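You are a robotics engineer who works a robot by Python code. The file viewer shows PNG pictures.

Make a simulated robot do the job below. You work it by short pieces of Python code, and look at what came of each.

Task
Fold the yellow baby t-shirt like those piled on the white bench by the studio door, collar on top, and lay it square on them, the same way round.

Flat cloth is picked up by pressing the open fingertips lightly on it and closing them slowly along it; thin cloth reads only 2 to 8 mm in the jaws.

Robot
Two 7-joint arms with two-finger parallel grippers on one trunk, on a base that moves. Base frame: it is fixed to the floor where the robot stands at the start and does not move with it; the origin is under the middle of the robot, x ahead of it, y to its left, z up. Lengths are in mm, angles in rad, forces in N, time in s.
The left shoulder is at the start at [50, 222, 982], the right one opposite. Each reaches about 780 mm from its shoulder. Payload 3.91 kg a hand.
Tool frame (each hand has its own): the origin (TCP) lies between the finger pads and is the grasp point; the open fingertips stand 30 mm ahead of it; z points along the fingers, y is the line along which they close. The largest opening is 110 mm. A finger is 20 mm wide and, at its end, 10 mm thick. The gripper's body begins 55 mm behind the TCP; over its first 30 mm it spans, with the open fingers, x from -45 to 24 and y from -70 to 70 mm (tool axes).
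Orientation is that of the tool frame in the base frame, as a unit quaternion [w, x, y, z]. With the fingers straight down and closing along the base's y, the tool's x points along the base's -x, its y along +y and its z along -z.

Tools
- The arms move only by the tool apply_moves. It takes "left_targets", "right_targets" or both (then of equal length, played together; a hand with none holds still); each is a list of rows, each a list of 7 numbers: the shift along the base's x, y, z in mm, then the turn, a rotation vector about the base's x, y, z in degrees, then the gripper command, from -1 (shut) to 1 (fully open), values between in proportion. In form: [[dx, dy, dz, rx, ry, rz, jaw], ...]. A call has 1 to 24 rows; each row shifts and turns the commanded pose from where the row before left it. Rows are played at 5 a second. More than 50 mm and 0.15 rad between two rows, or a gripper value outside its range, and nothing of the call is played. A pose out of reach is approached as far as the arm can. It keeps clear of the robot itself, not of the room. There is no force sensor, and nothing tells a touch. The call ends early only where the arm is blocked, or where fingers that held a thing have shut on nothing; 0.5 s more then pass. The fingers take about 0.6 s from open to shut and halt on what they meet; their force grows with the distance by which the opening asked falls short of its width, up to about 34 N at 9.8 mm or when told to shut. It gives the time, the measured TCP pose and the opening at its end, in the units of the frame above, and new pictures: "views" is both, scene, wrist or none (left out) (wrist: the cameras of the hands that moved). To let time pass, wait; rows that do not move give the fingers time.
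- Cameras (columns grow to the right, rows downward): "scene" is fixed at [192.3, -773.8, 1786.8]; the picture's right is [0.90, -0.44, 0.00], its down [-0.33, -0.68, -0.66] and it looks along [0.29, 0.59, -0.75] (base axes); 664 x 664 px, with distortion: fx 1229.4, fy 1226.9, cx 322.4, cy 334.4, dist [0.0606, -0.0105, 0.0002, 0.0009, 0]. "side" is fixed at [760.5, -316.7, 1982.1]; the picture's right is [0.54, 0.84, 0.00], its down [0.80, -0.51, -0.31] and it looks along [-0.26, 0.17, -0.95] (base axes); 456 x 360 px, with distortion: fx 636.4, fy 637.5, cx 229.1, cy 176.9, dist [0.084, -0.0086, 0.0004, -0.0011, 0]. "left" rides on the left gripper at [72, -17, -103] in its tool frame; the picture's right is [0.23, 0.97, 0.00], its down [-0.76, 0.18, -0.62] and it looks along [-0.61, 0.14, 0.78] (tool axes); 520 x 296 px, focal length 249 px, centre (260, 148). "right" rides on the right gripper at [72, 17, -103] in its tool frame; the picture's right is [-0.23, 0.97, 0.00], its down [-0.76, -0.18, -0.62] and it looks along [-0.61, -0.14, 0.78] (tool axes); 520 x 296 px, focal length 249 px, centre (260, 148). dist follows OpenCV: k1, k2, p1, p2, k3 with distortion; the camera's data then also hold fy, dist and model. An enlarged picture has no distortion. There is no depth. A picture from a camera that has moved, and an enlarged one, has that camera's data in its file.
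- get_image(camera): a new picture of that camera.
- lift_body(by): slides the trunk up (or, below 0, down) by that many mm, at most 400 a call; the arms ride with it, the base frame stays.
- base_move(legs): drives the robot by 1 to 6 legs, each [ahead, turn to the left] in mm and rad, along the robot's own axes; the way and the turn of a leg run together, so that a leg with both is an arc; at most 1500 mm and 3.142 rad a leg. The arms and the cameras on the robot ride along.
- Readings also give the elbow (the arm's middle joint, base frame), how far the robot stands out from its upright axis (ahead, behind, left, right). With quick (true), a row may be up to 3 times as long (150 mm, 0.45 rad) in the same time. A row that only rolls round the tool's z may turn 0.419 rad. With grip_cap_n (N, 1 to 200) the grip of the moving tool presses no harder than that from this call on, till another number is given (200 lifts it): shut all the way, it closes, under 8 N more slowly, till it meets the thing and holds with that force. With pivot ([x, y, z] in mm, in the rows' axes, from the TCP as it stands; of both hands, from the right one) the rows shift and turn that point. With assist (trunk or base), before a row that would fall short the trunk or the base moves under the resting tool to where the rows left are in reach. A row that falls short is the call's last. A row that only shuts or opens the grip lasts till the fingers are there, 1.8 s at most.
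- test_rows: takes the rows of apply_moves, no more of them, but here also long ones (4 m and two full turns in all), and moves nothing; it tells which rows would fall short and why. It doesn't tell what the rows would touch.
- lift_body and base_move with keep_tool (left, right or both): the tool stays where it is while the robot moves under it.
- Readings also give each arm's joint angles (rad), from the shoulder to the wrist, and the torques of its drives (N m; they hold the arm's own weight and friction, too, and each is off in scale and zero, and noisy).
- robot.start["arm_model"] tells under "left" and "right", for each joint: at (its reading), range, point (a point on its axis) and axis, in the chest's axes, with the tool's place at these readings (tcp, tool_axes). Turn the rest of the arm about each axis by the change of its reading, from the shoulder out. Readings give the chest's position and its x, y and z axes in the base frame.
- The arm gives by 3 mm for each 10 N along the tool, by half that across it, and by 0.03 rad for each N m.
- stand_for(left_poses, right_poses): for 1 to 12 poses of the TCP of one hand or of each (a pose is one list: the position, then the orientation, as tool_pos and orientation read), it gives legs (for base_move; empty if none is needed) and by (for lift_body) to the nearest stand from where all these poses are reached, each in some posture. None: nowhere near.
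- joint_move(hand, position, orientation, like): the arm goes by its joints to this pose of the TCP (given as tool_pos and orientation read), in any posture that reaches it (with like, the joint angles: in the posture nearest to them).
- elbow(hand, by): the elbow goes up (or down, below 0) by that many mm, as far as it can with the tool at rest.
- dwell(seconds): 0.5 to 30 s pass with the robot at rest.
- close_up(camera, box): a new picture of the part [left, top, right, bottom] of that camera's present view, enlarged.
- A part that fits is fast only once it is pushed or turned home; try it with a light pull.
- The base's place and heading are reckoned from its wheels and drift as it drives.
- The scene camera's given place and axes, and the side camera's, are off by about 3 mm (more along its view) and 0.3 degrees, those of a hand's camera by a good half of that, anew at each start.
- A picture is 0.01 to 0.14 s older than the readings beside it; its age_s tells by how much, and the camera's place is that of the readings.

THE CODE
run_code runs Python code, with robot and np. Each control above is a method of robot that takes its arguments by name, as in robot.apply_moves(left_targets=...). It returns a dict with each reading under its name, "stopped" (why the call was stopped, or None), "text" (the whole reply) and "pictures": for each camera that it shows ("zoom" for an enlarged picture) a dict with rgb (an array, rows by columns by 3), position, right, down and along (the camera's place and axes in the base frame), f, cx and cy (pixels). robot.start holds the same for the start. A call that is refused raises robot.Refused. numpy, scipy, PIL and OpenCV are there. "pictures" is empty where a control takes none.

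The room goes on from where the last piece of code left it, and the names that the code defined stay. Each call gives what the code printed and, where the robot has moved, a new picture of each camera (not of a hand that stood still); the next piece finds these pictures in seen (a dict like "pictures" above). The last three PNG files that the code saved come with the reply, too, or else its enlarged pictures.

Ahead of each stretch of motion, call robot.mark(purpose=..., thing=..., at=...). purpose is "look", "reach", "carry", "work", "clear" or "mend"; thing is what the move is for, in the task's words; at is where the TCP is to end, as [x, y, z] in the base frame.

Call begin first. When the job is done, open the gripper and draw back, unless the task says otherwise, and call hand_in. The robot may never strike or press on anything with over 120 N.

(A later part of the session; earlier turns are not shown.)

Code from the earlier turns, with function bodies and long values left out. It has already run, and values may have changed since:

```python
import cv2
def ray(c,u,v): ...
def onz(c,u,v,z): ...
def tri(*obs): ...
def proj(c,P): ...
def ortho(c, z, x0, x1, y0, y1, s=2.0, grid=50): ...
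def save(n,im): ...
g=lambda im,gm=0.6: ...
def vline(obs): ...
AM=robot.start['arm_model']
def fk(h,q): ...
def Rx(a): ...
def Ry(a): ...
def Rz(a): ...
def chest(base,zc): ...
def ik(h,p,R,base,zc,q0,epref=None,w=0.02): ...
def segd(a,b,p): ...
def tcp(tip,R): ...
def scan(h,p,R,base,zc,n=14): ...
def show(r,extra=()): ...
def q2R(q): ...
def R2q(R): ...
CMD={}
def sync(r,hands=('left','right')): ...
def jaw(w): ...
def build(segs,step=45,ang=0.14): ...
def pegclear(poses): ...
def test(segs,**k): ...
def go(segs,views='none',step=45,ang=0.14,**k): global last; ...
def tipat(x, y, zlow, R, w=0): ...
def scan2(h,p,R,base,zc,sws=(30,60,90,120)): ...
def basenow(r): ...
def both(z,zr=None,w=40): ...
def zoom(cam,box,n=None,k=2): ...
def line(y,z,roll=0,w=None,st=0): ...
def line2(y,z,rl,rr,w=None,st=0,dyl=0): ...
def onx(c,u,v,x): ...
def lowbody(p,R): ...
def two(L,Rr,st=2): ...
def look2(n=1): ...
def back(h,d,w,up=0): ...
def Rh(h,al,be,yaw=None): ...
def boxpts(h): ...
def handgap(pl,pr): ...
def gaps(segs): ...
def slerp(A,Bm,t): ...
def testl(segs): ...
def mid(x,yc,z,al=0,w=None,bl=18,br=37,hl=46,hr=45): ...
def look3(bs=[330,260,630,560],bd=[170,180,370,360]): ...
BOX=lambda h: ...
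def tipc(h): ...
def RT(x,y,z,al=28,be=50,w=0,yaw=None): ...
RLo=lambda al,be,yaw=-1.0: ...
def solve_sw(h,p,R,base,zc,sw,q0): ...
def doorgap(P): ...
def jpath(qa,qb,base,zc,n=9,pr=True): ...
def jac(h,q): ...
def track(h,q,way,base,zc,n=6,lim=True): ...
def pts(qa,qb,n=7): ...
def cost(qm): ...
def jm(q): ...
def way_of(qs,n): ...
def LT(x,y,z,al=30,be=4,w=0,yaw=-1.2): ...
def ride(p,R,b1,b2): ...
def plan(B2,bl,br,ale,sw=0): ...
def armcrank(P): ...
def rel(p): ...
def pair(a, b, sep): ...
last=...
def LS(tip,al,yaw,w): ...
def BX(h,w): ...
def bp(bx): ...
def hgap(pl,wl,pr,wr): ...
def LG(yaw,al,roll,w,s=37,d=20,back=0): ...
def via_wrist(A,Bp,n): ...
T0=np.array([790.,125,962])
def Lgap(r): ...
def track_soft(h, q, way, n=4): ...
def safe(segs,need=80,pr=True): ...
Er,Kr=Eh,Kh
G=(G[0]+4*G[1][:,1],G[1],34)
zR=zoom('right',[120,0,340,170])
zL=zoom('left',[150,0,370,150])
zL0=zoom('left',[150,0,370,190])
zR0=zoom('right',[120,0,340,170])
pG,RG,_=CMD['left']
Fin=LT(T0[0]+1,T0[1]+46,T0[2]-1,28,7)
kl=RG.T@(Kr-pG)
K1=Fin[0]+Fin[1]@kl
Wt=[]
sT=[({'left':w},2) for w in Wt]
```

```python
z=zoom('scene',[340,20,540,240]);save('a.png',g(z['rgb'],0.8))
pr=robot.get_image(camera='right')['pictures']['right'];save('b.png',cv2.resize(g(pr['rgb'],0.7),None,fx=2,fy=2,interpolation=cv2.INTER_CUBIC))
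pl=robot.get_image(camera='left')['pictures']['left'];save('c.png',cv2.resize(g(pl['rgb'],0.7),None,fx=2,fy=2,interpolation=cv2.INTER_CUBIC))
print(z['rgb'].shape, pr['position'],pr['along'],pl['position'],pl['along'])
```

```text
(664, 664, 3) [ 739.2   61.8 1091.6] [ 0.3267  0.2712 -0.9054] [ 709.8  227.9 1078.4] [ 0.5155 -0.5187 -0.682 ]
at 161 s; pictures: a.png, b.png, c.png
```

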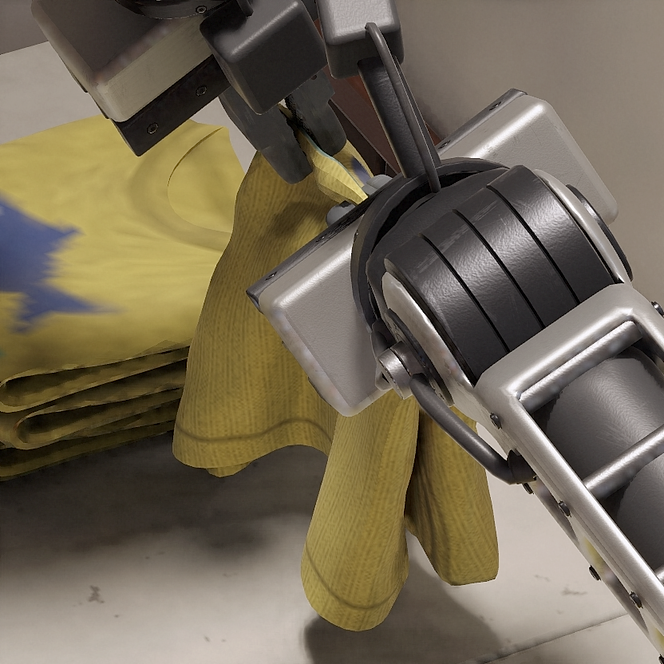

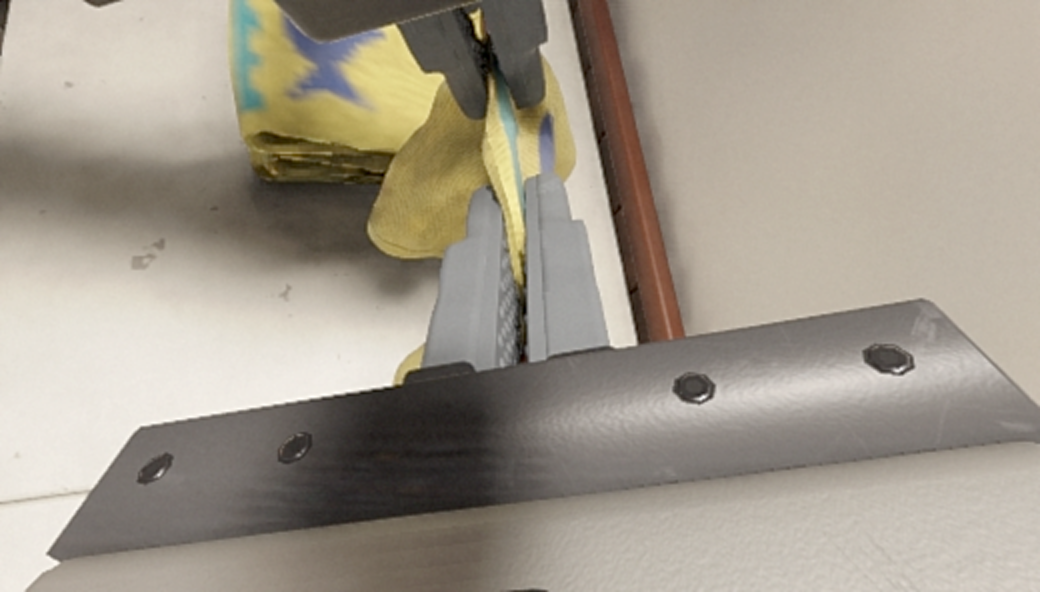

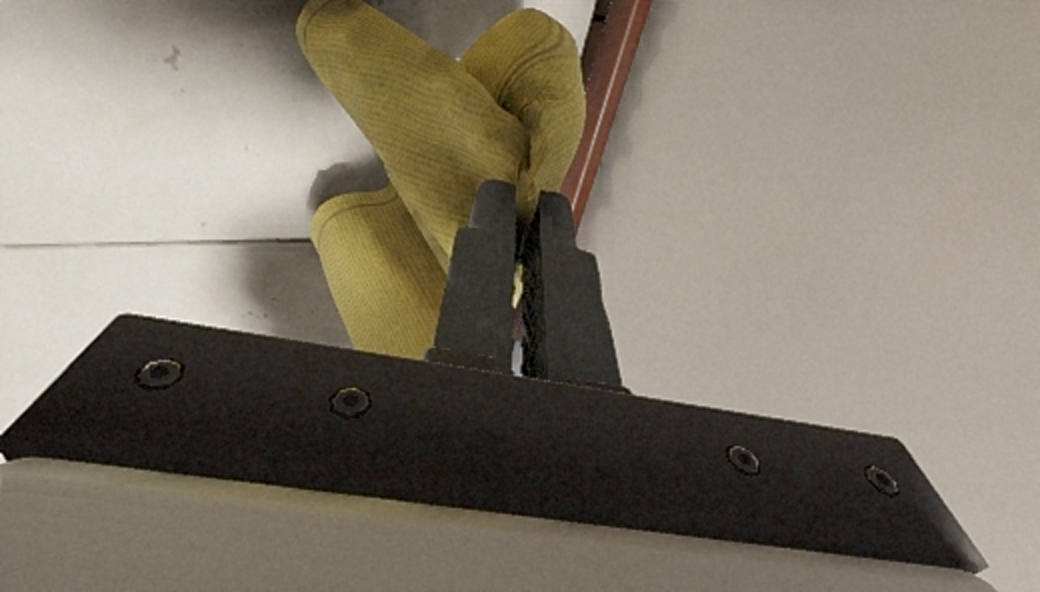

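```python
import time
zs=z
# left hem lobe tip, right hem lobe tip
print('left lobe', tri((zs,176,458),(pr,185,116),(pl,150,14)))
print('right lobe', tri((zs,303,580),(pl,156,112)), tri((zs,303,580),(pl,156,112),(pr,198,190)))
print('recess', tri((zs,328,455),(pl,195,92)))
for zz in (790,800,820): print(zz,onz(zs,355,630,zz).round(),onz(zs,490,580,zz).round())
z2=zoom('side',[380,215,456,325]);save('a.png',cv2.resize(g(z2['rgb'],0.8),None,fx=2,fy=2,interpolation=cv2.INTER_CUBIC))
z3=zoom('scene',[400,130,510,240]);save('b.png',g(z3['rgb'],0.7))
z4=zoom('left',[120,0,330,190]);save('c.png',cv2.resize(g(z4['rgb'],0.6),None,fx=2,fy=2,interpolation=cv2.INTER_CUBIC))
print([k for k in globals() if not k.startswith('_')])
```

```text
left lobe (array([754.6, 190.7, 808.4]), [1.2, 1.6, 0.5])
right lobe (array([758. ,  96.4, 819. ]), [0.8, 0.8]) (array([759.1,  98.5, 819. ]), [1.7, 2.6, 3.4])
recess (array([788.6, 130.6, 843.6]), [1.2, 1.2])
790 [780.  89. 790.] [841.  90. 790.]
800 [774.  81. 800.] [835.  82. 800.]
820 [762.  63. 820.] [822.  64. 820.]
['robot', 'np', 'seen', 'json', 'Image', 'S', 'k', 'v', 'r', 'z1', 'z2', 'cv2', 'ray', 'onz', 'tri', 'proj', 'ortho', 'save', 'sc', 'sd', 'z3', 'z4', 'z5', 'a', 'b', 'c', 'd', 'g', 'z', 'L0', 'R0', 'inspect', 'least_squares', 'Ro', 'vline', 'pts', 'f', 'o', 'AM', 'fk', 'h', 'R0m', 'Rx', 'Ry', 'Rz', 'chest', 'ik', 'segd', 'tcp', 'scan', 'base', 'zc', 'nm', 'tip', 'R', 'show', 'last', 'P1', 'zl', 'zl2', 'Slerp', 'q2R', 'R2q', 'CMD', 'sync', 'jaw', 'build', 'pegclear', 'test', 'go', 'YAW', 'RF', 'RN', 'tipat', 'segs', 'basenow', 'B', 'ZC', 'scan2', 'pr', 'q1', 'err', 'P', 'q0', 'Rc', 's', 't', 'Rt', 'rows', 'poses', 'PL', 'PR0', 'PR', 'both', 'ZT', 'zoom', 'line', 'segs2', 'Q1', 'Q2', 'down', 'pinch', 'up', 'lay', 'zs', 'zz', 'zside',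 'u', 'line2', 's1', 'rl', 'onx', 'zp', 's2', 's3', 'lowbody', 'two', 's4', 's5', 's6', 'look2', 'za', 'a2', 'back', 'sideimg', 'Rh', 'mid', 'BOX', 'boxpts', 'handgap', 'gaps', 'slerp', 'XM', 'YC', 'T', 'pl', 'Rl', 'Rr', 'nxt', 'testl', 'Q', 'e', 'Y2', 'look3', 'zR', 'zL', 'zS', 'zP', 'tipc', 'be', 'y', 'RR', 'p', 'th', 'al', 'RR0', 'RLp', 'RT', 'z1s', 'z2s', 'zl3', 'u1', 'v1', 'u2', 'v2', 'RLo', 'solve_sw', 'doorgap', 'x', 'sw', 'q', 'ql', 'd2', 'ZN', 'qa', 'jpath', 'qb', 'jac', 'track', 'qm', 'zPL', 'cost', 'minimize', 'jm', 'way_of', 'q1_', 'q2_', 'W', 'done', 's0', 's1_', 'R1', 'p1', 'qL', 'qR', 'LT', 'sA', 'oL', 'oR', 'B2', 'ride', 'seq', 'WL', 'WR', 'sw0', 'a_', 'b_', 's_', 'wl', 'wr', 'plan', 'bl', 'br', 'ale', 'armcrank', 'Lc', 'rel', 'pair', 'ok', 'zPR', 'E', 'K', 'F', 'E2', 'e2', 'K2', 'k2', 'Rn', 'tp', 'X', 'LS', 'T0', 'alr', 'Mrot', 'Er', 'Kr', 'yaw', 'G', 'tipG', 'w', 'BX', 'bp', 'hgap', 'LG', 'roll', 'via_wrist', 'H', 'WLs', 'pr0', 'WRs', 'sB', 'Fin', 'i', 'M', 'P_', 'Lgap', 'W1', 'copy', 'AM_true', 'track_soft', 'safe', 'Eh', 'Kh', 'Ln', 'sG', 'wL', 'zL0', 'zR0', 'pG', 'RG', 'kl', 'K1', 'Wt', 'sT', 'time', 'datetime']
at 161 s; pictures: a.png, b.png, c.png
```

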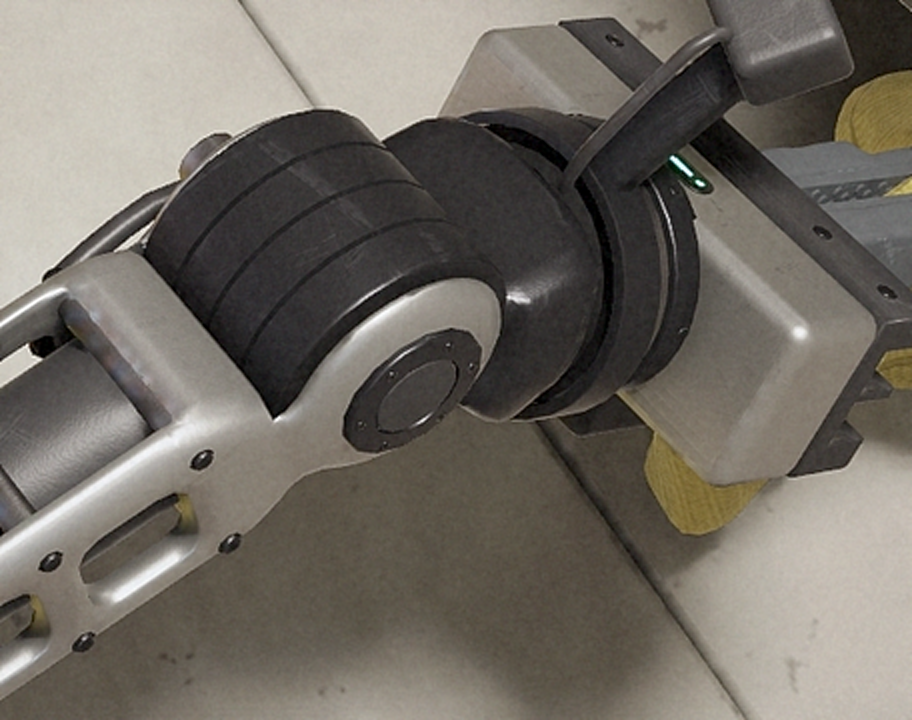

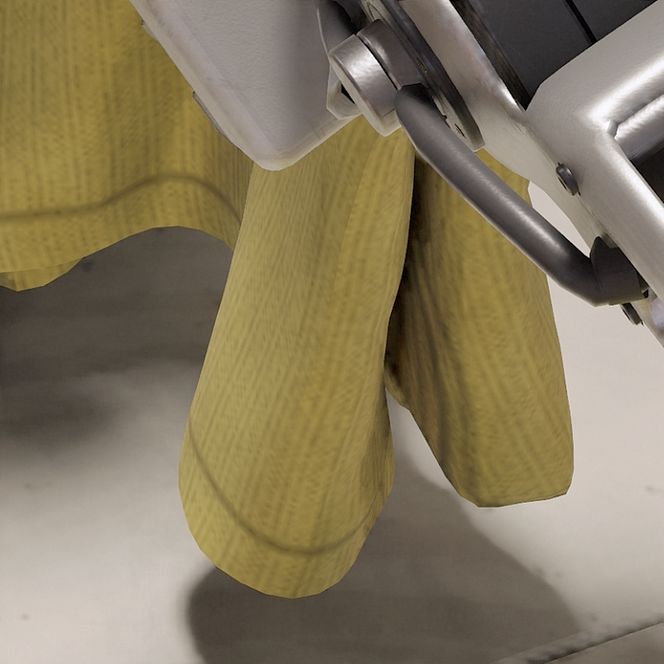

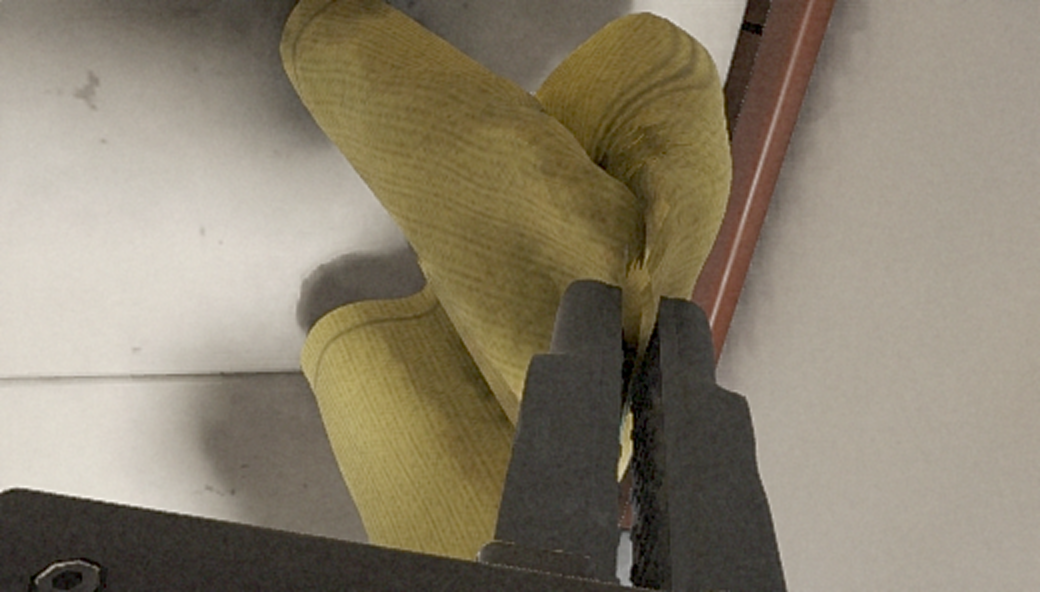

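```python
print(z4['rgb'].shape)
H4,W4=z4['rgb'].shape[:2]
def onplane(c,u,v,p0,n):
    o,d=ray(c,u,v);return o+d*((np.array(p0)-o)@n)/(d@n)
pL,RL,_=CMD['left'];tL=tipc('left');tR=tipc('right');pR,RR_,_=CMD['right']
print('tips',tL.round(),tR.round()); print(RL.round(2)); print(RR_.round(2))
for nm,(u,v) in dict(corner=(600,165),mid=(640,215),exit=(638,275)).items():
    for x in (780,790,800): 
        p=onplane(z4,u/2,v/2,(x,0,0),np.array([1.,0,0]));print(nm,x,p.round(),round(np.linalg.norm(p-tL)))
    p=onplane(z4,u/2,v/2,tL,RL[:,1]);print(nm,'padplane',p.round(),round(np.linalg.norm(p-tL)))
z5=zoom('right',[170,0,330,200]);save('a.png',cv2.resize(g(z5['rgb'],0.8),None,fx=2,fy=2,interpolation=cv2.INTER_CUBIC))
z6=zoom('scene',[395,35,475,115]);save('b.png',g(z6['rgb'],0.7))
print(z5['rgb'].shape)
print(AM['right']['range'])
```

```text
(296, 520, 3)
tips [791. 171. 961.] [790. 125. 962.]
[[-0.04  0.88  0.47]
 [ 0.99 -0.02  0.11]
 [ 0.11  0.47 -0.88]]
[[-0.37  0.88  0.29]
 [ 0.6  -0.02  0.8 ]
 [ 0.71  0.47 -0.52]]
corner 780 [780. 200. 957.] 31
corner 790 [790. 196. 939.] 33
corner 800 [800. 192. 922.] 45
corner padplane [943. 134. 675.] 326
mid 780 [780. 196. 972.] 30
mid 790 [790. 192. 957.] 21
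mid 800 [800. 187. 942.] 27
mid padplane [807. 184. 931.] 37
exit 780 [780. 187. 975.] 24
exit 790 [790. 182. 961.] 11
exit 800 [800. 176. 946.] 18
exit padplane [796. 178. 952.] 12
(296, 520, 3)
[[-1.15192, 2.96706], [-0.40143, 2.56563], [-2.56563, 2.56563], [0.03491, 2.51327], [-2.86234, 2.86234], [-2.00713, 2.00713], [-3.00197, 3.00197]]
at 161 s; pictures: a.png, b.png
```

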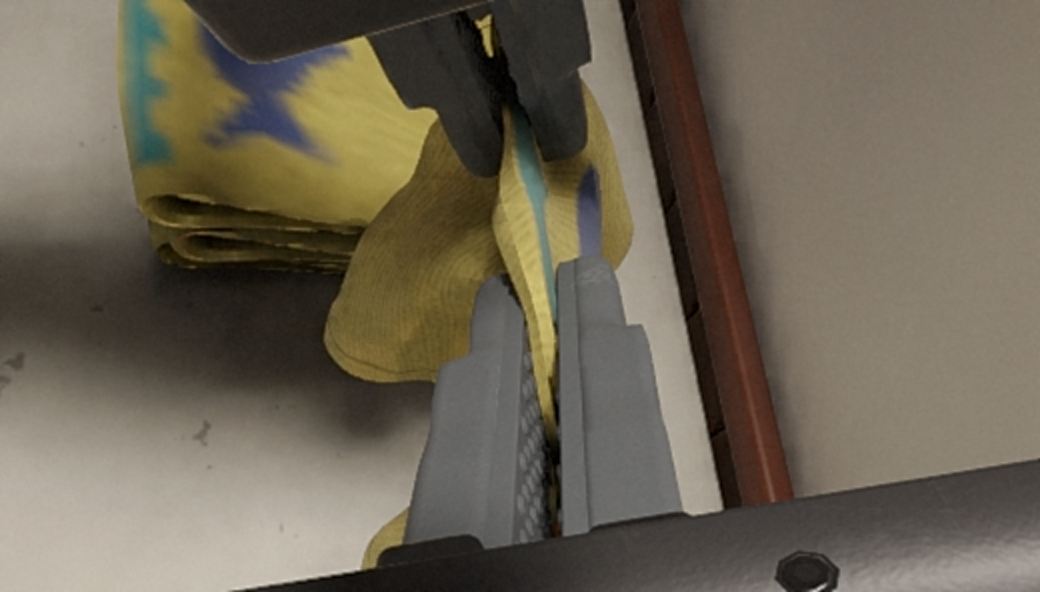

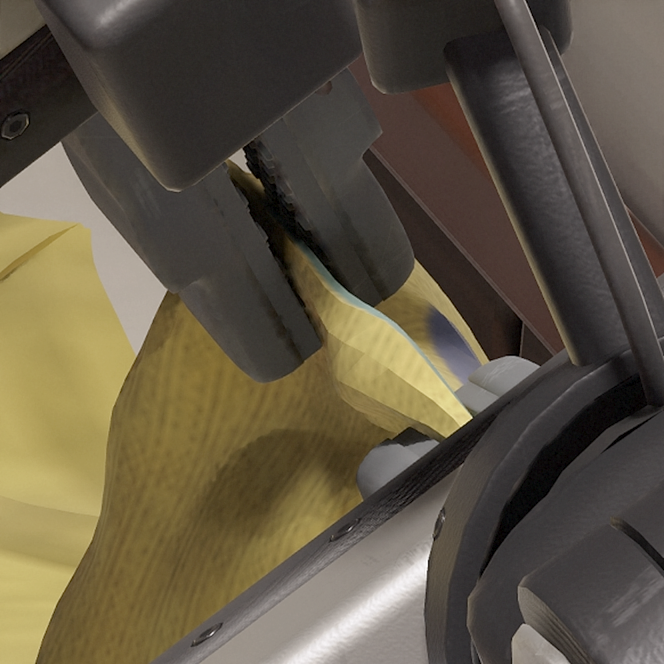

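```python
def intool(h,p): return ((p-tipc(h))@CMD[h][1]).round(1)
for nm,c,h,uv in [('R end',z5,'right',(552,445)),('R end2',z5,'right',(550,400)),('R tipc',z5,'right',(575,258)),('L exit',z4,'left',(630,350)),('L exit2',z4,'left',(638,275)),('L tipc',z4,'left',(595,282))]:
    for xo in (10,0,-10):
        p=onplane(c,uv[0]/2,uv[1]/2,tipc(h)+xo*CMD[h][1][:,0],CMD[h][1][:,0]);print(nm,xo,p.round(),intool(h,p))
# left pad's right edge from scene and right cam
p=onplane(z6,290,235,tipc('left')-10*RL[:,0],RL[:,0]);print('scene: crest at left pad',p.round(),intool('left',p))
p=onplane(z6,228,165,tipc('left')-10*RL[:,0],RL[:,0]);print('scene: upper bit',p.round(),intool('left',p))
p=onplane(z6,262,380,tipc('left')-10*RL[:,0],RL[:,0]);print('scene: tip corner',p.round(),intool('left',p))
p=onplane(z5,505/2,105/2,tipc('left')-10*RL[:,0],RL[:,0]);print('rcam: crest at left pad',p.round(),intool('left',p))
p=onplane(z5,487/2,30/2,tipc('left')-10*RL[:,0],RL[:,0]);print('rcam: upper bit',p.round(),intool('left',p))
print(tri((z6,290,235),(z5,505/2,105/2)),tri((z6,400,325),(z5,540/2,200/2)),tri((z6,470,415),(z5,548/2,300/2)))
im=g(z6['rgb'],0.7).copy()
for h in('left','right'):
    p,R,_=CMD[h];t=tipc(h)
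    for yy in(-2.5,2.5):
        for xx in(-10,10):
            uv=proj(z6,[t+xx*R[:,0]+yy*R[:,1]-s*R[:,2] for s in range(0,61,10)])
            for q_ in uv: cv2.circle(im,(int(q_[0]),int(q_[1])),2,(255,0,0) if h=='left' else (0,0,255),-1)
save('a.png',cv2.resize(im,None,fx=1.5,fy=1.5))
z7=zoom('right',[235,90,305,190]);save('b.png',cv2.resize(g(z7['rgb'],0.7),None,fx=2,fy=2,interpolation=cv2.INTER_CUBIC))
z8=zoom('left',[225,60,295,190]);save('c.png',cv2.resize(g(z8['rgb'],0.5),None,fx=2,fy=2,interpolation=cv2.INTER_CUBIC))
```

```text
R end 10 [773.  89. 997.] [ 10.    2.6 -52.3]
R end 0 [779.  93. 983.] [ -0.    0.3 -39.6]
R end -10 [784.  97. 968.] [-10.   -1.9 -26.9]
R end2 10 [776.  98. 992.] [ 10.    2.4 -41.3]
R end2 0 [782. 103. 976.] [ -0.    0.  -26.9]
R end2 -10 [788. 109. 960.] [-10.   -2.3 -12.5]
R tipc 10 [795. 136. 969.] [10.   7.6  6.3]
R tipc 0 [804. 148. 950.] [ 0.   6.1 28.2]
R tipc -10 [812. 159. 931.] [-10.    4.6  50. ]
L exit 10 [776. 178. 984.] [ 10.   -2.7 -26. ]
L exit 0 [787. 170. 968.] [ 0.  -0.2 -8.6]
L exit -10 [797. 162. 953.] [-10.    2.2   8.9]
L exit2 10 [791. 181. 960.] [10.  -1.   2.3]
L exit2 0 [804. 174. 940.] [ 0.   1.6 24.3]
L exit2 -10 [817. 166. 921.] [-10.    4.3  46.3]
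L tipc 10 [780. 181. 962.] [10.  -9.1 -4.6]
L tipc 0 [792. 173. 943.] [-0.  -7.8 16.4]
L tipc -10 [803. 165. 924.] [-10.   -6.4  37.3]
scene: crest at left pad [782. 159. 977.] [-10.   -0.7 -19.4]
scene: upper bit [770. 157. 993.] [-10.   -3.3 -39.2]
scene: tip corner [781. 162. 952.] [-10.  -13.2   2.2]
rcam: crest at left pad [780. 158. 985.] [-10.    1.5 -28.2]
rcam: upper bit [ 772.  156. 1003.] [-10.    3.2 -47.9]
(array([786.1, 169.3, 969.9]), [2.2, 2.2]) (array([793.6, 152.5, 963. ]), [1.8, 1.8]) (array([790. , 127.5, 966.3]), [1.2, 1.2])
at 161 s; pictures: a.png, b.png, c.png
```

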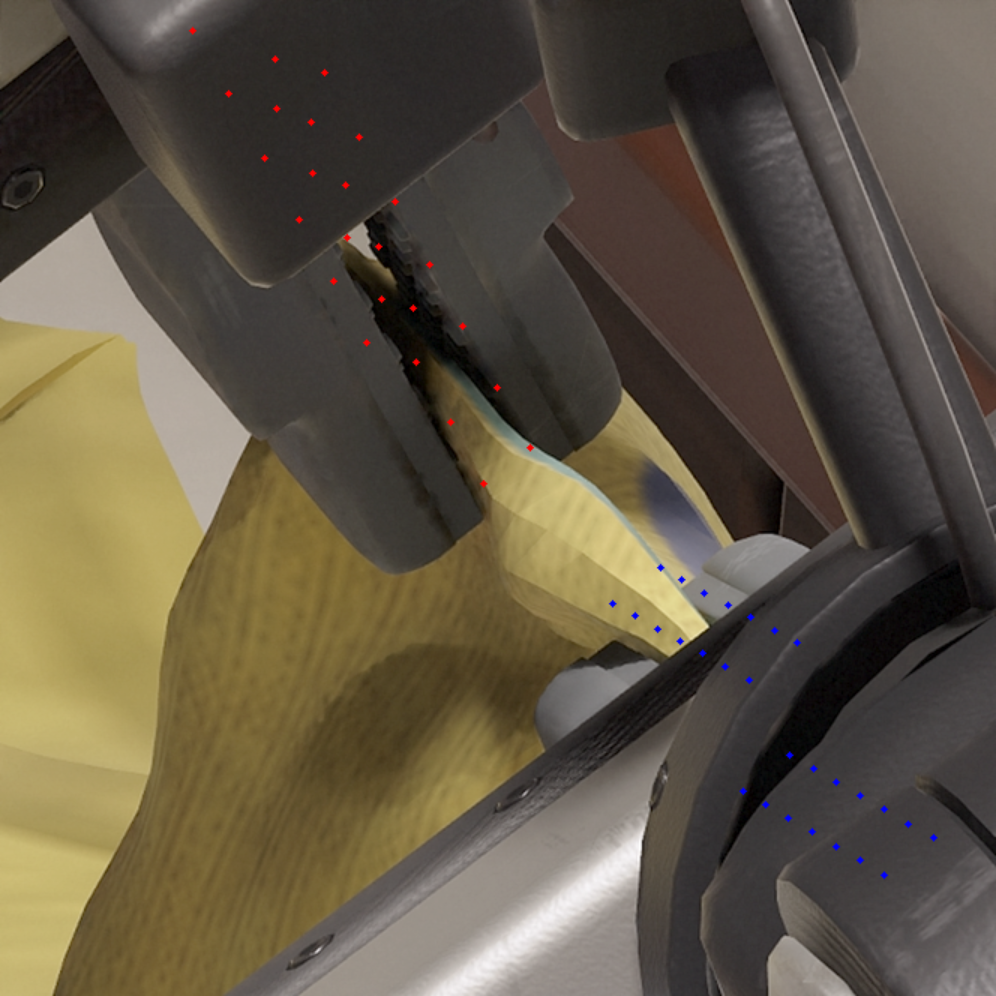

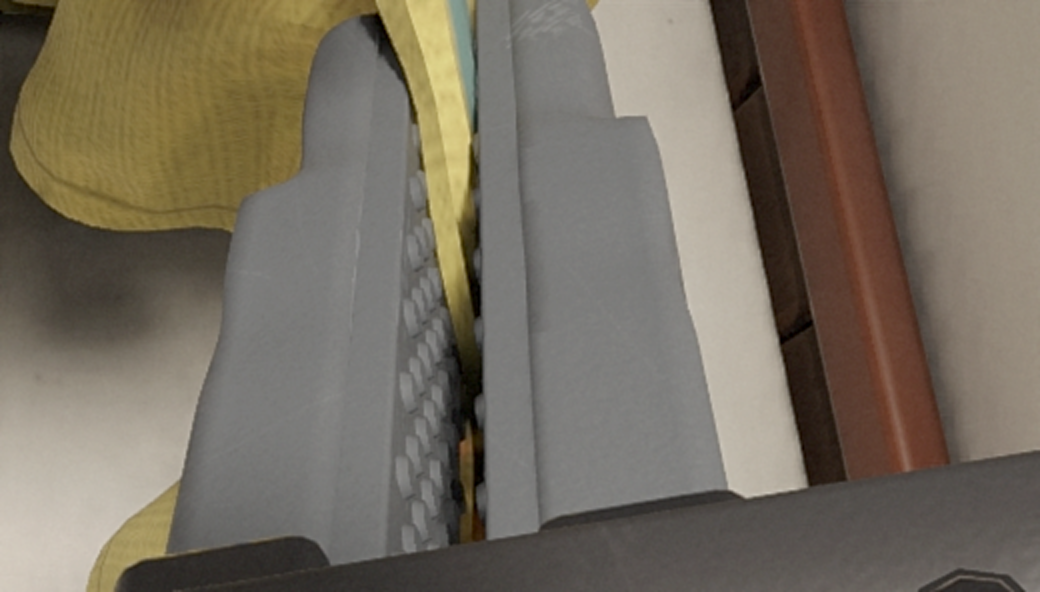

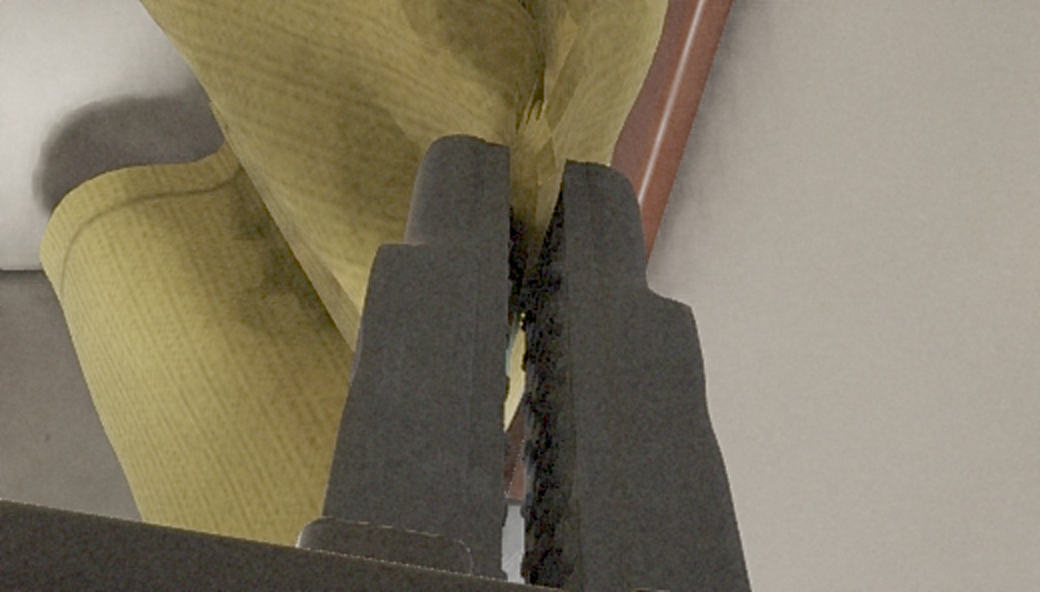

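```python
def Aof(L):
    p,R=L[0],L[1];return p+30*R[:,2]-10*R[:,0]-23*R[:,2]
def Rat(cin,al,be,w=0):
    R=Rh('right',al,be,-1.2);t=cin-10*R[:,0]+3*R[:,2];return (t-30*R[:,2],R,w)
A0=Aof(CMD['left']);Cin0=tipc('right')+10*CMD['right'][1][:,0]-3*CMD['right'][1][:,2];print(A0.round(),Cin0.round(),np.linalg.norm(A0-Cin0))
def chk(segs,qL=None,qR=None):
    qL=last['left_joint angles'] if qL is None else qL;qR=last['right_joint angles'] if qR is None else qR
    cl,cr=CMD['left'],CMD['right'];WL=[];WR=[]
    for s,_ in segs:
        cl=s.get('left',cl);cr=s.get('right',cr);WL.append(cl);WR.append(cr)
    oL=track_soft('left',qL,[w[:2] for w in WL]);oR=track_soft('right',qR,[w[:2] for w in WR])
    for a,b,l,r_ in zip(oL,oR,WL,WR):
        print('L',a[0].round(2),'el',a[1][3].round(),'door',doorgap(a[1]),'m',round(a[2]),'| R',b[0].round(2),'crank',armcrank(b[1]),'peg',pegclear([r_[:2]]),'m',round(b[2]),'low',lowbody(*r_[:2]),'hg',hgap(l[:2],max(l[2],5),r_[:2],max(r_[2],5)))
    return oL,oR
def zipA(Lend,slope=60,alR=5,beR=98,d=31,n=4,L0=(791,171,961,28,7)):
    segs=[]
    s0=np.degrees(np.arctan2(A0[2]-Cin0[2],A0[1]-Cin0[1]))
    for f in np.linspace(0,1,n+1)[1:]:
        lp=np.array(L0)+(np.array(Lend)-np.array(L0))*f;L=LT(*lp);A=Aof(L);s=np.radians(s0+(slope-s0)*f)
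        dx=(Cin0[0]-A0[0])*(1-f)+3*f
        segs.append(({'left':L,'right':Rat(A+np.array([dx,-d*np.cos(s),-d*np.sin(s)]),28+(alR-28)*f,54+(beR-54)*f)},2))
    return segs,A
for Lend in [(785,155,1000,24,25),(760,155,1000,24,25),(760,160,985,24,20)]:
    sg,A=zipA(Lend);print(Lend,A.round())
    s=np.radians(64);sg2=sg+[({'right':Rat(A+np.array([3,-70*np.cos(s),-70*np.sin(s)])+8*np.array([0,np.sin(s),-np.cos(s)]),5,98,11)},3)]
    chk(sg2)
```

```text
[781. 158. 980.] [785. 129. 971.] 31.748613065449774
(785, 155, 1000, 24, 25) [ 778.  136. 1015.]
L [ 1.06  0.11 -0.81  1.39  0.5  -1.68 -1.25] el [ 444.  212. 1040.] door (103, 165) m 0 | R [ 1.07  0.64 -1.29  1.68 -2.18  0.42 -0.19] crank 73 peg -5 m 0 low 933.5 hg (27, 39)
L [ 1.15  0.12 -0.93  1.38  0.53 -1.71 -1.16] el [ 452.  217. 1060.] door (98, 160) m 0 | R [ 0.75  0.55 -0.89  1.6  -1.73  0.45 -0.83] crank 70 peg -12 m 1 low 926.2 hg (25, 52)
L [ 1.28  0.14 -1.12  1.37  0.64 -1.71 -1.03] el [ 460.  226. 1094.] door (91, 150) m 0 | R [ 0.61  0.45 -0.71  1.5  -1.27  0.49 -1.33] crank 87 peg -10 m 0 low 918.3 hg (23, 61)
L [ 1.4   0.13 -1.29  1.34  0.74 -1.71 -0.93] el [ 469.  225. 1127.] door (93, 146) m 0 | R [ 0.49  0.29 -0.51  1.39 -1.05  0.63 -1.62] crank 119 peg 37 m 0 low 888.5 hg (21, 65)
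L [ 1.4   0.13 -1.29  1.34  0.74 -1.71 -0.93] el [ 469.  225. 1127.] door (93, 146) m 0 | R [ 0.44  0.25 -0.46  1.3  -1.    0.72 -1.76] crank 153 peg 75 m 0 low 848.9 hg (52, 99)
(760, 155, 1000, 24, 25) [ 753.  136. 1015.]
L [ 1.05  0.12 -0.81  1.42  0.5  -1.69 -1.25] el [ 441.  215. 1036.] door (100, 164) m 0 | R [ 1.05  0.64 -1.28  1.7  -2.22  0.44 -0.16] crank 78 peg 0 m 0 low 933.5 hg (27, 39)
L [ 1.16  0.17 -0.99  1.45  0.6  -1.71 -1.1 ] el [ 445.  232. 1065.] door (83, 152) m 0 | R [ 1.17  0.69 -1.52  1.65 -1.81  0.05 -0.38] crank 71 peg 0 m 0 low 926.2 hg (25, 52)
L [ 1.31  0.21 -1.2   1.47  0.72 -1.71 -0.95] el [ 450.  244. 1103.] door (71, 140) m 0 | R [ 1.36  0.64 -1.9   1.58 -1.87 -0.4  -0.09] crank 78 peg 0 m 0 low 918.3 hg (23, 61)
L [ 1.45  0.21 -1.38  1.48  0.84 -1.71 -0.83] el [ 457.  246. 1141.] door (70, 135) m 0 | R [ 1.28  0.6  -1.9   1.5  -1.92 -0.65  0.01] crank 100 peg 38 m 0 low 888.5 hg (21, 65)
L [ 1.45  0.21 -1.38  1.48  0.84 -1.71 -0.83] el [ 457.  246. 1141.] door (70, 135) m 0 | R [ 1.21  0.57 -1.94  1.4  -1.97 -0.74  0.03] crank 125 peg 76 m 0 low 848.9 hg (52, 99)
(760, 160, 985, 24, 20) [ 752.  143. 1002.]
L [ 1.04  0.13 -0.8   1.42  0.52 -1.68 -1.26] el [ 438.  216. 1034.] door (99, 163) m 0 | R [ 1.05  0.63 -1.28  1.69 -2.23  0.43 -0.16] crank 79 peg 2 m 0 low 930.1 hg (27, 42)
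L [ 1.1   0.16 -0.9   1.45  0.56 -1.71 -1.17] el [ 440.  226. 1049.] door (89, 157) m 0 | R [ 1.17  0.67 -1.54  1.63 -1.83  0.03 -0.37] crank 74 peg 3 m 0 low 919.3 hg (25, 56)
L [ 1.21  0.21 -1.07  1.48  0.66 -1.71 -1.04] el [ 443.  241. 1077.] door (74, 145) m 0 | R [ 1.34  0.62 -1.9   1.54 -1.88 -0.42 -0.09] crank 83 peg 6 m 0 low 908.1 hg (22, 64)
L [ 1.32  0.23 -1.22  1.5   0.76 -1.71 -0.93] el [ 446.  250. 1105.] door (65, 138) m 0 | R [ 1.25  0.56 -1.91  1.44 -1.93 -0.67  0.02] crank 107 peg 52 m 0 low 874.9 hg (20, 69)
L [ 1.32  0.23 -1.22  1.5   0.76 -1.71 -0.93] el [ 446.  250. 1105.] door (65, 138) m 0 | R [ 1.18  0.53 -1.94  1.34 -1.98 -0.76  0.04] crank 131 peg 90 m 0 low 835.3 hg (50, 104)
at 161 s; pictures: none, as the robot has not moved
```

```python
def Rat(cin,al,be,w=0,yaw=-1.2):
    R=Rh('right',al,be,yaw);t=cin-10*R[:,0]+3*R[:,2];return (t-30*R[:,2],R,w)
def fdir(s,yaw):
    s=np.radians(s);return Rz(yaw)@np.array([0,-np.cos(s),-np.sin(s)]),Rz(yaw)@np.array([0,np.sin(s),-np.cos(s)])
def zipA(Lend,slope=60,alR=5,beR=98,yw=-22,d=31,n=4,L0=(791,171,961,28,7)):
    segs=[]
    s0=np.degrees(np.arctan2(A0[2]-Cin0[2],A0[1]-Cin0[1]))
    for f in np.linspace(0,1,n+1)[1:]:
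        lp=np.array(L0)+(np.array(Lend)-np.array(L0))*f;L=LT(*lp);A=Aof(L);s=s0+(slope-s0)*f
        yy=-1.2+(yw+1.2)*min(1,f*1.4)
        dx=(Cin0[0]-A0[0])*(1-f)+8*f
        u_,_=fdir(s,yy)
        segs.append(({'left':L,'right':Rat(A+d*u_+np.array([dx,0,0]),28+(alR-28)*f,54+(beR-54)*f,0,yy)},2))
    return segs,A
for Lend,yw in [((791,168,990,30,9),-22),((791,168,990,30,9),-15),((800,168,990,32,12),-25)]:
    sg,A=zipA(Lend,yw=yw);print(Lend,yw,A.round())
    u_,n_=fdir(64,yw);sg2=sg+[({'right':Rat(A+70*u_+8*n_+np.array([8,0,0]),5,98,11,yw)},3)]
    chk(sg2)
print(pegclear([CMD['right'][:2]]))
```

```text
(791, 168, 990, 30, 9) -22 [ 780.  155. 1008.]
L [ 1.04  0.14 -0.77  1.4   0.55 -1.63 -1.29] el [ 437.  218. 1034.] door (97, 160) m 0 | R [ 0.96  0.58 -1.17  1.74 -2.54  0.57  0.09] crank 99 peg 28 m 0 low 931.6 hg (25, 40)
L [ 1.05  0.13 -0.77  1.41  0.54 -1.64 -1.28] el [ 438.  218. 1036.] door (97, 160) m 0 | R [ 0.75  0.53 -1.01  1.73 -2.76  0.44  0.23] crank 121 peg 55 m 0 low 922.5 hg (21, 53)
L [ 1.06  0.13 -0.77  1.42  0.54 -1.65 -1.27] el [ 440.  218. 1039.] door (97, 160) m 0 | R [ 0.49  0.36 -0.76  1.69 -2.85  0.3   0.11] crank 153 peg 76 m 0 low 913.0 hg (16, 57)
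L [ 1.07  0.13 -0.77  1.43  0.53 -1.66 -1.27] el [ 441.  218. 1041.] door (97, 160) m 0 | R [ 0.46  0.31 -0.75  1.55 -2.83 -0.01  0.13] crank 172 peg 83 m 0 low 881.6 hg (12, 62)
L [ 1.07  0.13 -0.77  1.43  0.53 -1.66 -1.27] el [ 441.  218. 1041.] door (97, 160) m 0 | R [ 0.42  0.31 -0.77  1.47 -2.84 -0.13  0.12] crank 199 peg 109 m 0 low 842.0 hg (45, 98)
(791, 168, 990, 30, 9) -15 [ 780.  155. 1008.]
L [ 1.04  0.14 -0.77  1.4   0.55 -1.63 -1.29] el [ 437.  218. 1034.] door (97, 160) m 0 | R [ 0.99  0.6  -1.21  1.71 -2.44  0.52  0.01] crank 90 peg 17 m 0 low 931.6 hg (25, 42)
L [ 1.05  0.13 -0.77  1.41  0.54 -1.64 -1.28] el [ 438.  218. 1036.] door (97, 160) m 0 | R [ 0.84  0.58 -1.1   1.68 -2.53  0.33  0.08] crank 101 peg 32 m 0 low 922.5 hg (22, 57)
L [ 1.06  0.13 -0.77  1.42  0.54 -1.65 -1.27] el [ 440.  218. 1039.] door (97, 160) m 0 | R [ 0.68  0.5  -0.97  1.62 -2.62  0.14  0.11] crank 126 peg 45 m 0 low 913.0 hg (18, 65)
L [ 1.07  0.13 -0.77  1.43  0.53 -1.66 -1.27] el [ 441.  218. 1041.] door (97, 160) m 0 | R [ 0.65  0.45 -0.99  1.49 -2.59 -0.16  0.14] crank 148 peg 60 m 0 low 881.6 hg (14, 71)
L [ 1.07  0.13 -0.77  1.43  0.53 -1.66 -1.27] el [ 441.  218. 1041.] door (97, 160) m 0 | R [ 0.62  0.45 -1.03  1.4  -2.61 -0.27  0.14] crank 176 peg 93 m 0 low 842.0 hg (46, 105)
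(800, 168, 990, 32, 12) -25 [ 789.  154. 1007.]
L [ 1.04  0.13 -0.77  1.4   0.53 -1.62 -1.28] el [ 438.  217. 1034.] door (98, 161) m 0 | R [ 0.95  0.58 -1.16  1.74 -2.57  0.59  0.12] crank 101 peg 31 m 0 low 931.4 hg (25, 38)
L [ 1.05  0.13 -0.78  1.41  0.51 -1.63 -1.27] el [ 440.  216. 1036.] door (99, 162) m 0 | R [ 0.73  0.51 -0.99  1.74 -2.83  0.48  0.28] crank 125 peg 60 m 0 low 922.0 hg (21, 48)
L [ 1.06  0.12 -0.79  1.42  0.49 -1.63 -1.25] el [ 442.  215. 1039.] door (100, 163) m 0 | R [ 0.43  0.27 -0.66  1.69 -2.85  0.34 -0.  ] crank 160 peg 83 m 0 low 912.3 hg (16, 49)
L [ 1.07  0.12 -0.8   1.42  0.47 -1.63 -1.24] el [ 444.  214. 1041.] door (101, 164) m 0 | R [ 0.43  0.26 -0.68  1.55 -2.79  0.02  0.02] crank 176 peg 87 m 0 low 880.6 hg (13, 53)
L [ 1.07  0.12 -0.8   1.42  0.47 -1.63 -1.24] el [ 444.  214. 1041.] door (101, 164) m 0 | R [ 0.39  0.27 -0.71  1.46 -2.79 -0.11  0.02] crank 203 peg 112 m 0 low 841.0 hg (46, 91)
32
at 161 s; pictures: none, as the robot has not moved
```

```python
yw=-19
sg,A=zipA((796,165,1000,32,10),yw=yw,slope=60,beR=97)
chk(sg)
if safe(sg):
    robot.mark(purpose='mend',thing='yellow baby t-shirt (shift the right grip to the end of the fold)',at=[float(x) for x in sg[-1][0]['right'][0].round()])
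    r=go(sg,views='both');Lgap(last);print(last['right_joint angles'])
```

```text
L [ 1.04  0.13 -0.77  1.4   0.54 -1.63 -1.29] el [ 438.  218. 1034.] door (98, 160) m 0 | R [ 0.98  0.59 -1.19  1.73 -2.49  0.56  0.06] crank 94 peg 21 m 0 low 934.4 hg (25, 40)
L [ 1.05  0.13 -0.77  1.42  0.53 -1.64 -1.27] el [ 440.  217. 1037.] door (98, 161) m 0 | R [ 0.8   0.56 -1.05  1.72 -2.65  0.41  0.17] crank 108 peg 41 m 0 low 928.0 hg (21, 53)
L [ 1.06  0.13 -0.77  1.43  0.52 -1.65 -1.26] el [ 442.  217. 1040.] door (98, 161) m 0 | R [ 0.61  0.46 -0.87  1.68 -2.82  0.26  0.23] crank 133 peg 58 m 0 low 922.9 hg (17, 58)
L [ 1.08  0.12 -0.77  1.44  0.51 -1.66 -1.25] el [ 444.  217. 1043.] door (98, 162) m 0 | R [ 0.55  0.4  -0.83  1.56 -2.81 -0.02  0.24] crank 150 peg 60 m 0 low 894.6 hg (13, 61)
door [(98, 160), (98, 161), (98, 161), (98, 162)] j6 [-1.63, -1.64, -1.65, -1.66] miss 0 every row is in reach peg {'left': 226, 'right': 20}
t 162.7 stopped None
  left [780.1, 160.2, 1024.9] err [-0.1  0.1 -0.2] rot [-0.2 -0.1  0.1] w 4.8 elbow [443.0, 217.0, 1043.0] tq [9.08, -0.49, 2.66, 3.19, -0.14, 0.58, -0.1]
  right [779.4, 112.4, 978.4] err [-0.9  0.2  0.7] rot [0.2 0.1 0.1] w 4.5 elbow [617.0, -336.0, 941.0] tq [11.92, -0.96, 4.71, 5.03, 0.02, -1.06, 0.02]
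  L [1.073, 0.124, -0.773, 1.447, 0.508, -1.651, -1.243] door (98, 162)
[0.553, 0.398, -0.836, 1.562, -2.628, -0.024, 0.063]
at 163 s; pictures: scene, right, left, side
```

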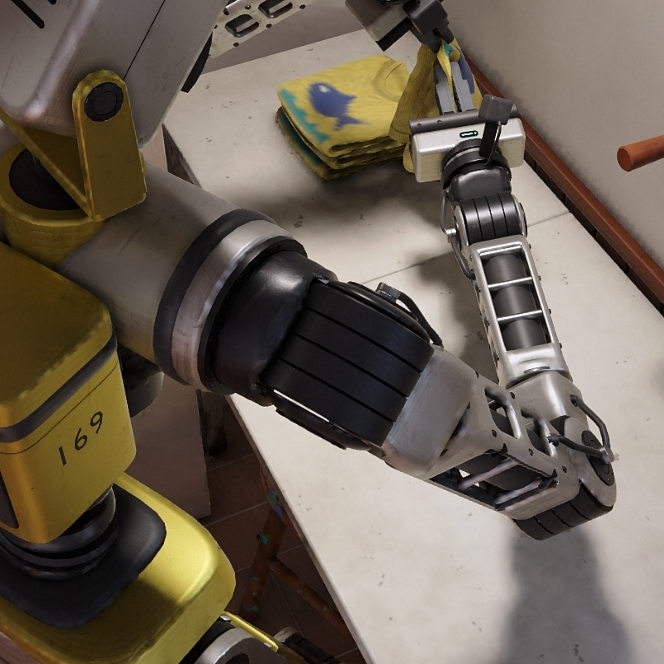

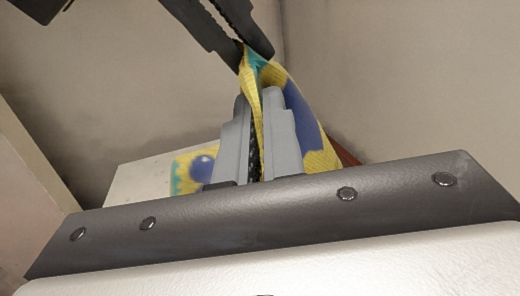

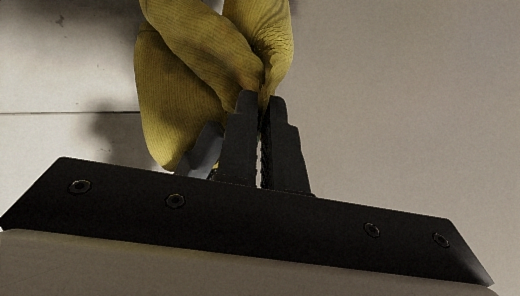

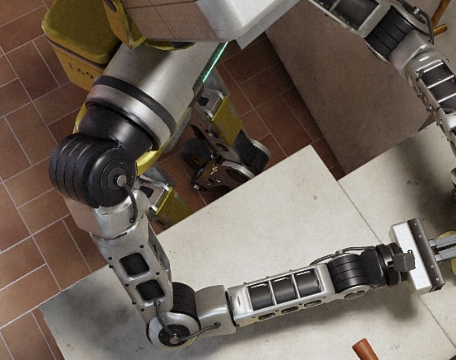

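```python
za=zoom('scene',[385,20,505,140]);save('a.png',cv2.resize(g(za['rgb'],0.7),None,fx=1.4,fy=1.4,interpolation=cv2.INTER_CUBIC))
zb=zoom('right',[180,30,350,190]);save('b.png',cv2.resize(g(zb['rgb'],0.8),None,fx=2,fy=2,interpolation=cv2.INTER_CUBIC))
zc_=zoom('side',[396,205,456,285]);save('c.png',cv2.resize(g(zc_['rgb'],0.7),None,fx=2,fy=2,interpolation=cv2.INTER_CUBIC))
print(tipc('left').round(),tipc('right').round(),A.round())
```

```text
[ 796.  165. 1000.] [790. 140. 981.] [ 785.  151. 1018.]
at 164 s; pictures: a.png, b.png, c.png
```

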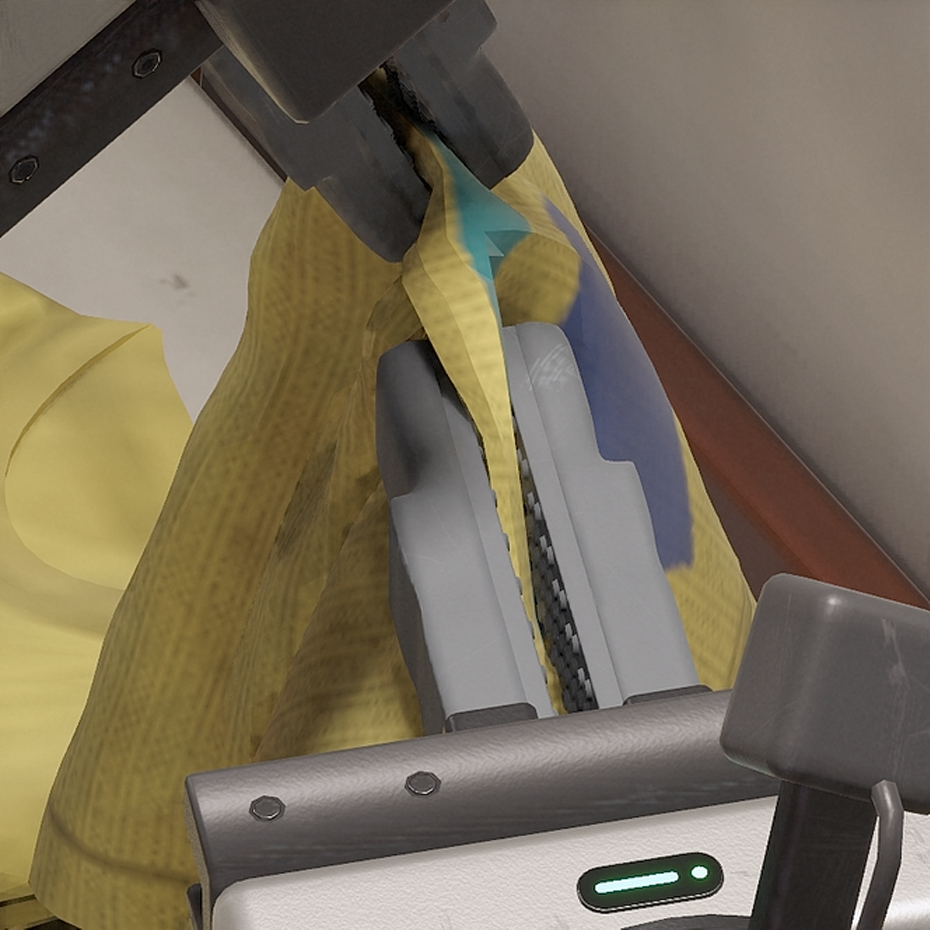

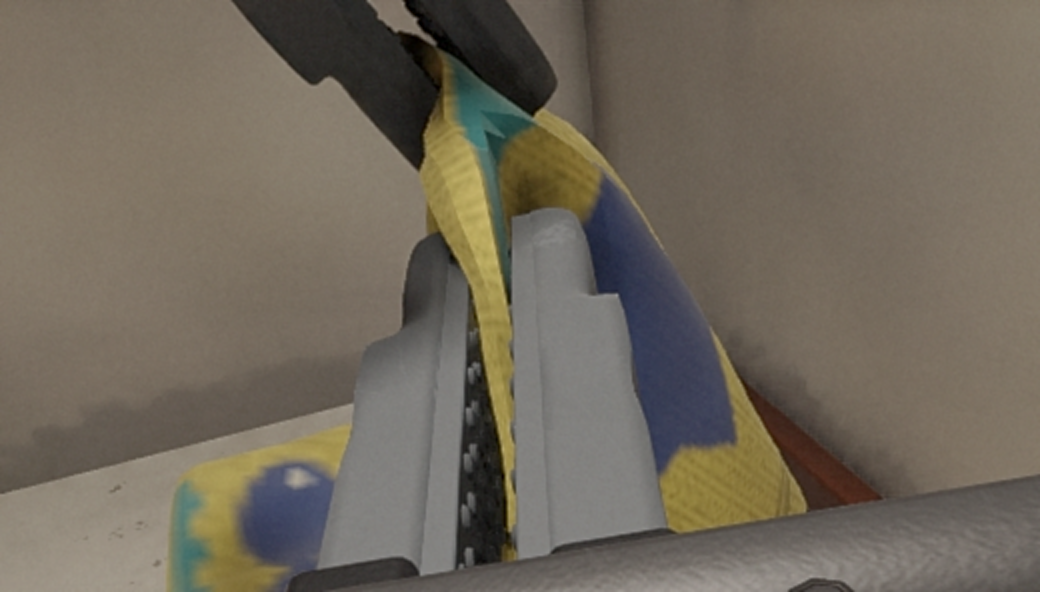

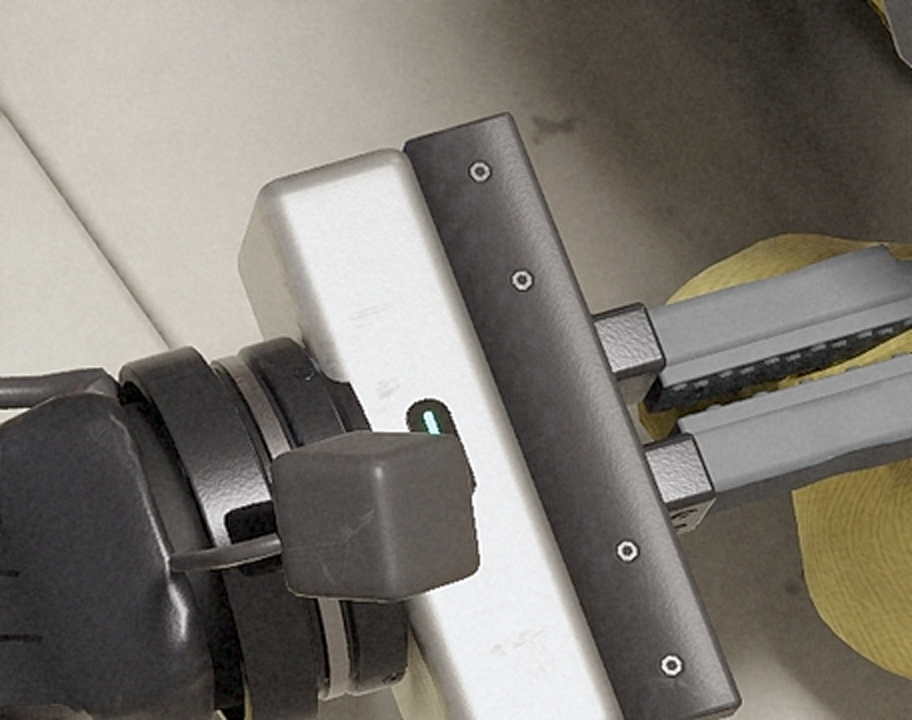

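```python
p,R,_=CMD['right']
def Rtip(t,w,R=R): return (np.array(t,float)-30*R[:,2],R,w)
t0=tipc('right')
sg=[({'right':Rtip(t0+[1,6,-5],0)},1),({'right':Rtip(t0+[1,6,-5],12)},1),({'right':Rtip((791,148,946),12)},5)]
chk(sg);test(sg)
r=go(sg,views='both')
za=zoom('scene',[385,20,505,140]);save('a.png',cv2.resize(g(za['rgb'],0.7),None,fx=1.4,fy=1.4,interpolation=cv2.INTER_CUBIC))
zb=zoom('right',[180,10,350,190]);save('b.png',cv2.resize(g(zb['rgb'],0.8),None,fx=2,fy=2,interpolation=cv2.INTER_CUBIC))
zc_=zoom('side',[396,205,456,285]);save('c.png',cv2.resize(g(zc_['rgb'],0.7),None,fx=2,fy=2,interpolation=cv2.INTER_CUBIC))
```

```text
L [ 1.08  0.12 -0.77  1.44  0.51 -1.66 -1.25] el [ 444.  217. 1044.] door (98, 162) m 0 | R [ 0.57  0.38 -0.85  1.53 -2.63 -0.04  0.06] crank 154 peg 64 m 0 low 889.6 hg (10, 61)
L [ 1.08  0.12 -0.77  1.44  0.51 -1.66 -1.25] el [ 444.  217. 1044.] door (98, 162) m 0 | R [ 0.57  0.38 -0.85  1.53 -2.63 -0.04  0.06] crank 154 peg 64 m 0 low 889.6 hg (10, 61)
L [ 1.08  0.12 -0.77  1.44  0.51 -1.66 -1.25] el [ 444.  217. 1044.] door (98, 162) m 0 | R [ 0.56  0.37 -0.89  1.44 -2.64 -0.13  0.06] crank 174 peg 86 m 0 low 859.2 hg (37, 83)
rows 7 peg {'right': 64}
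every row is in reach
t 165.9 stopped None
  right [780.9, 119.5, 943.0] err [-0.7 -0.2  0.6] rot [ 0.2 -0.2  0.1] w 12.5 elbow [621.0, -329.0, 944.0] tq [12.2, -0.29, 4.53, 4.49, 0.0, -1.02, 0.03]
at 167 s; pictures: scene, right, side, a.png, b.png, c.png
```

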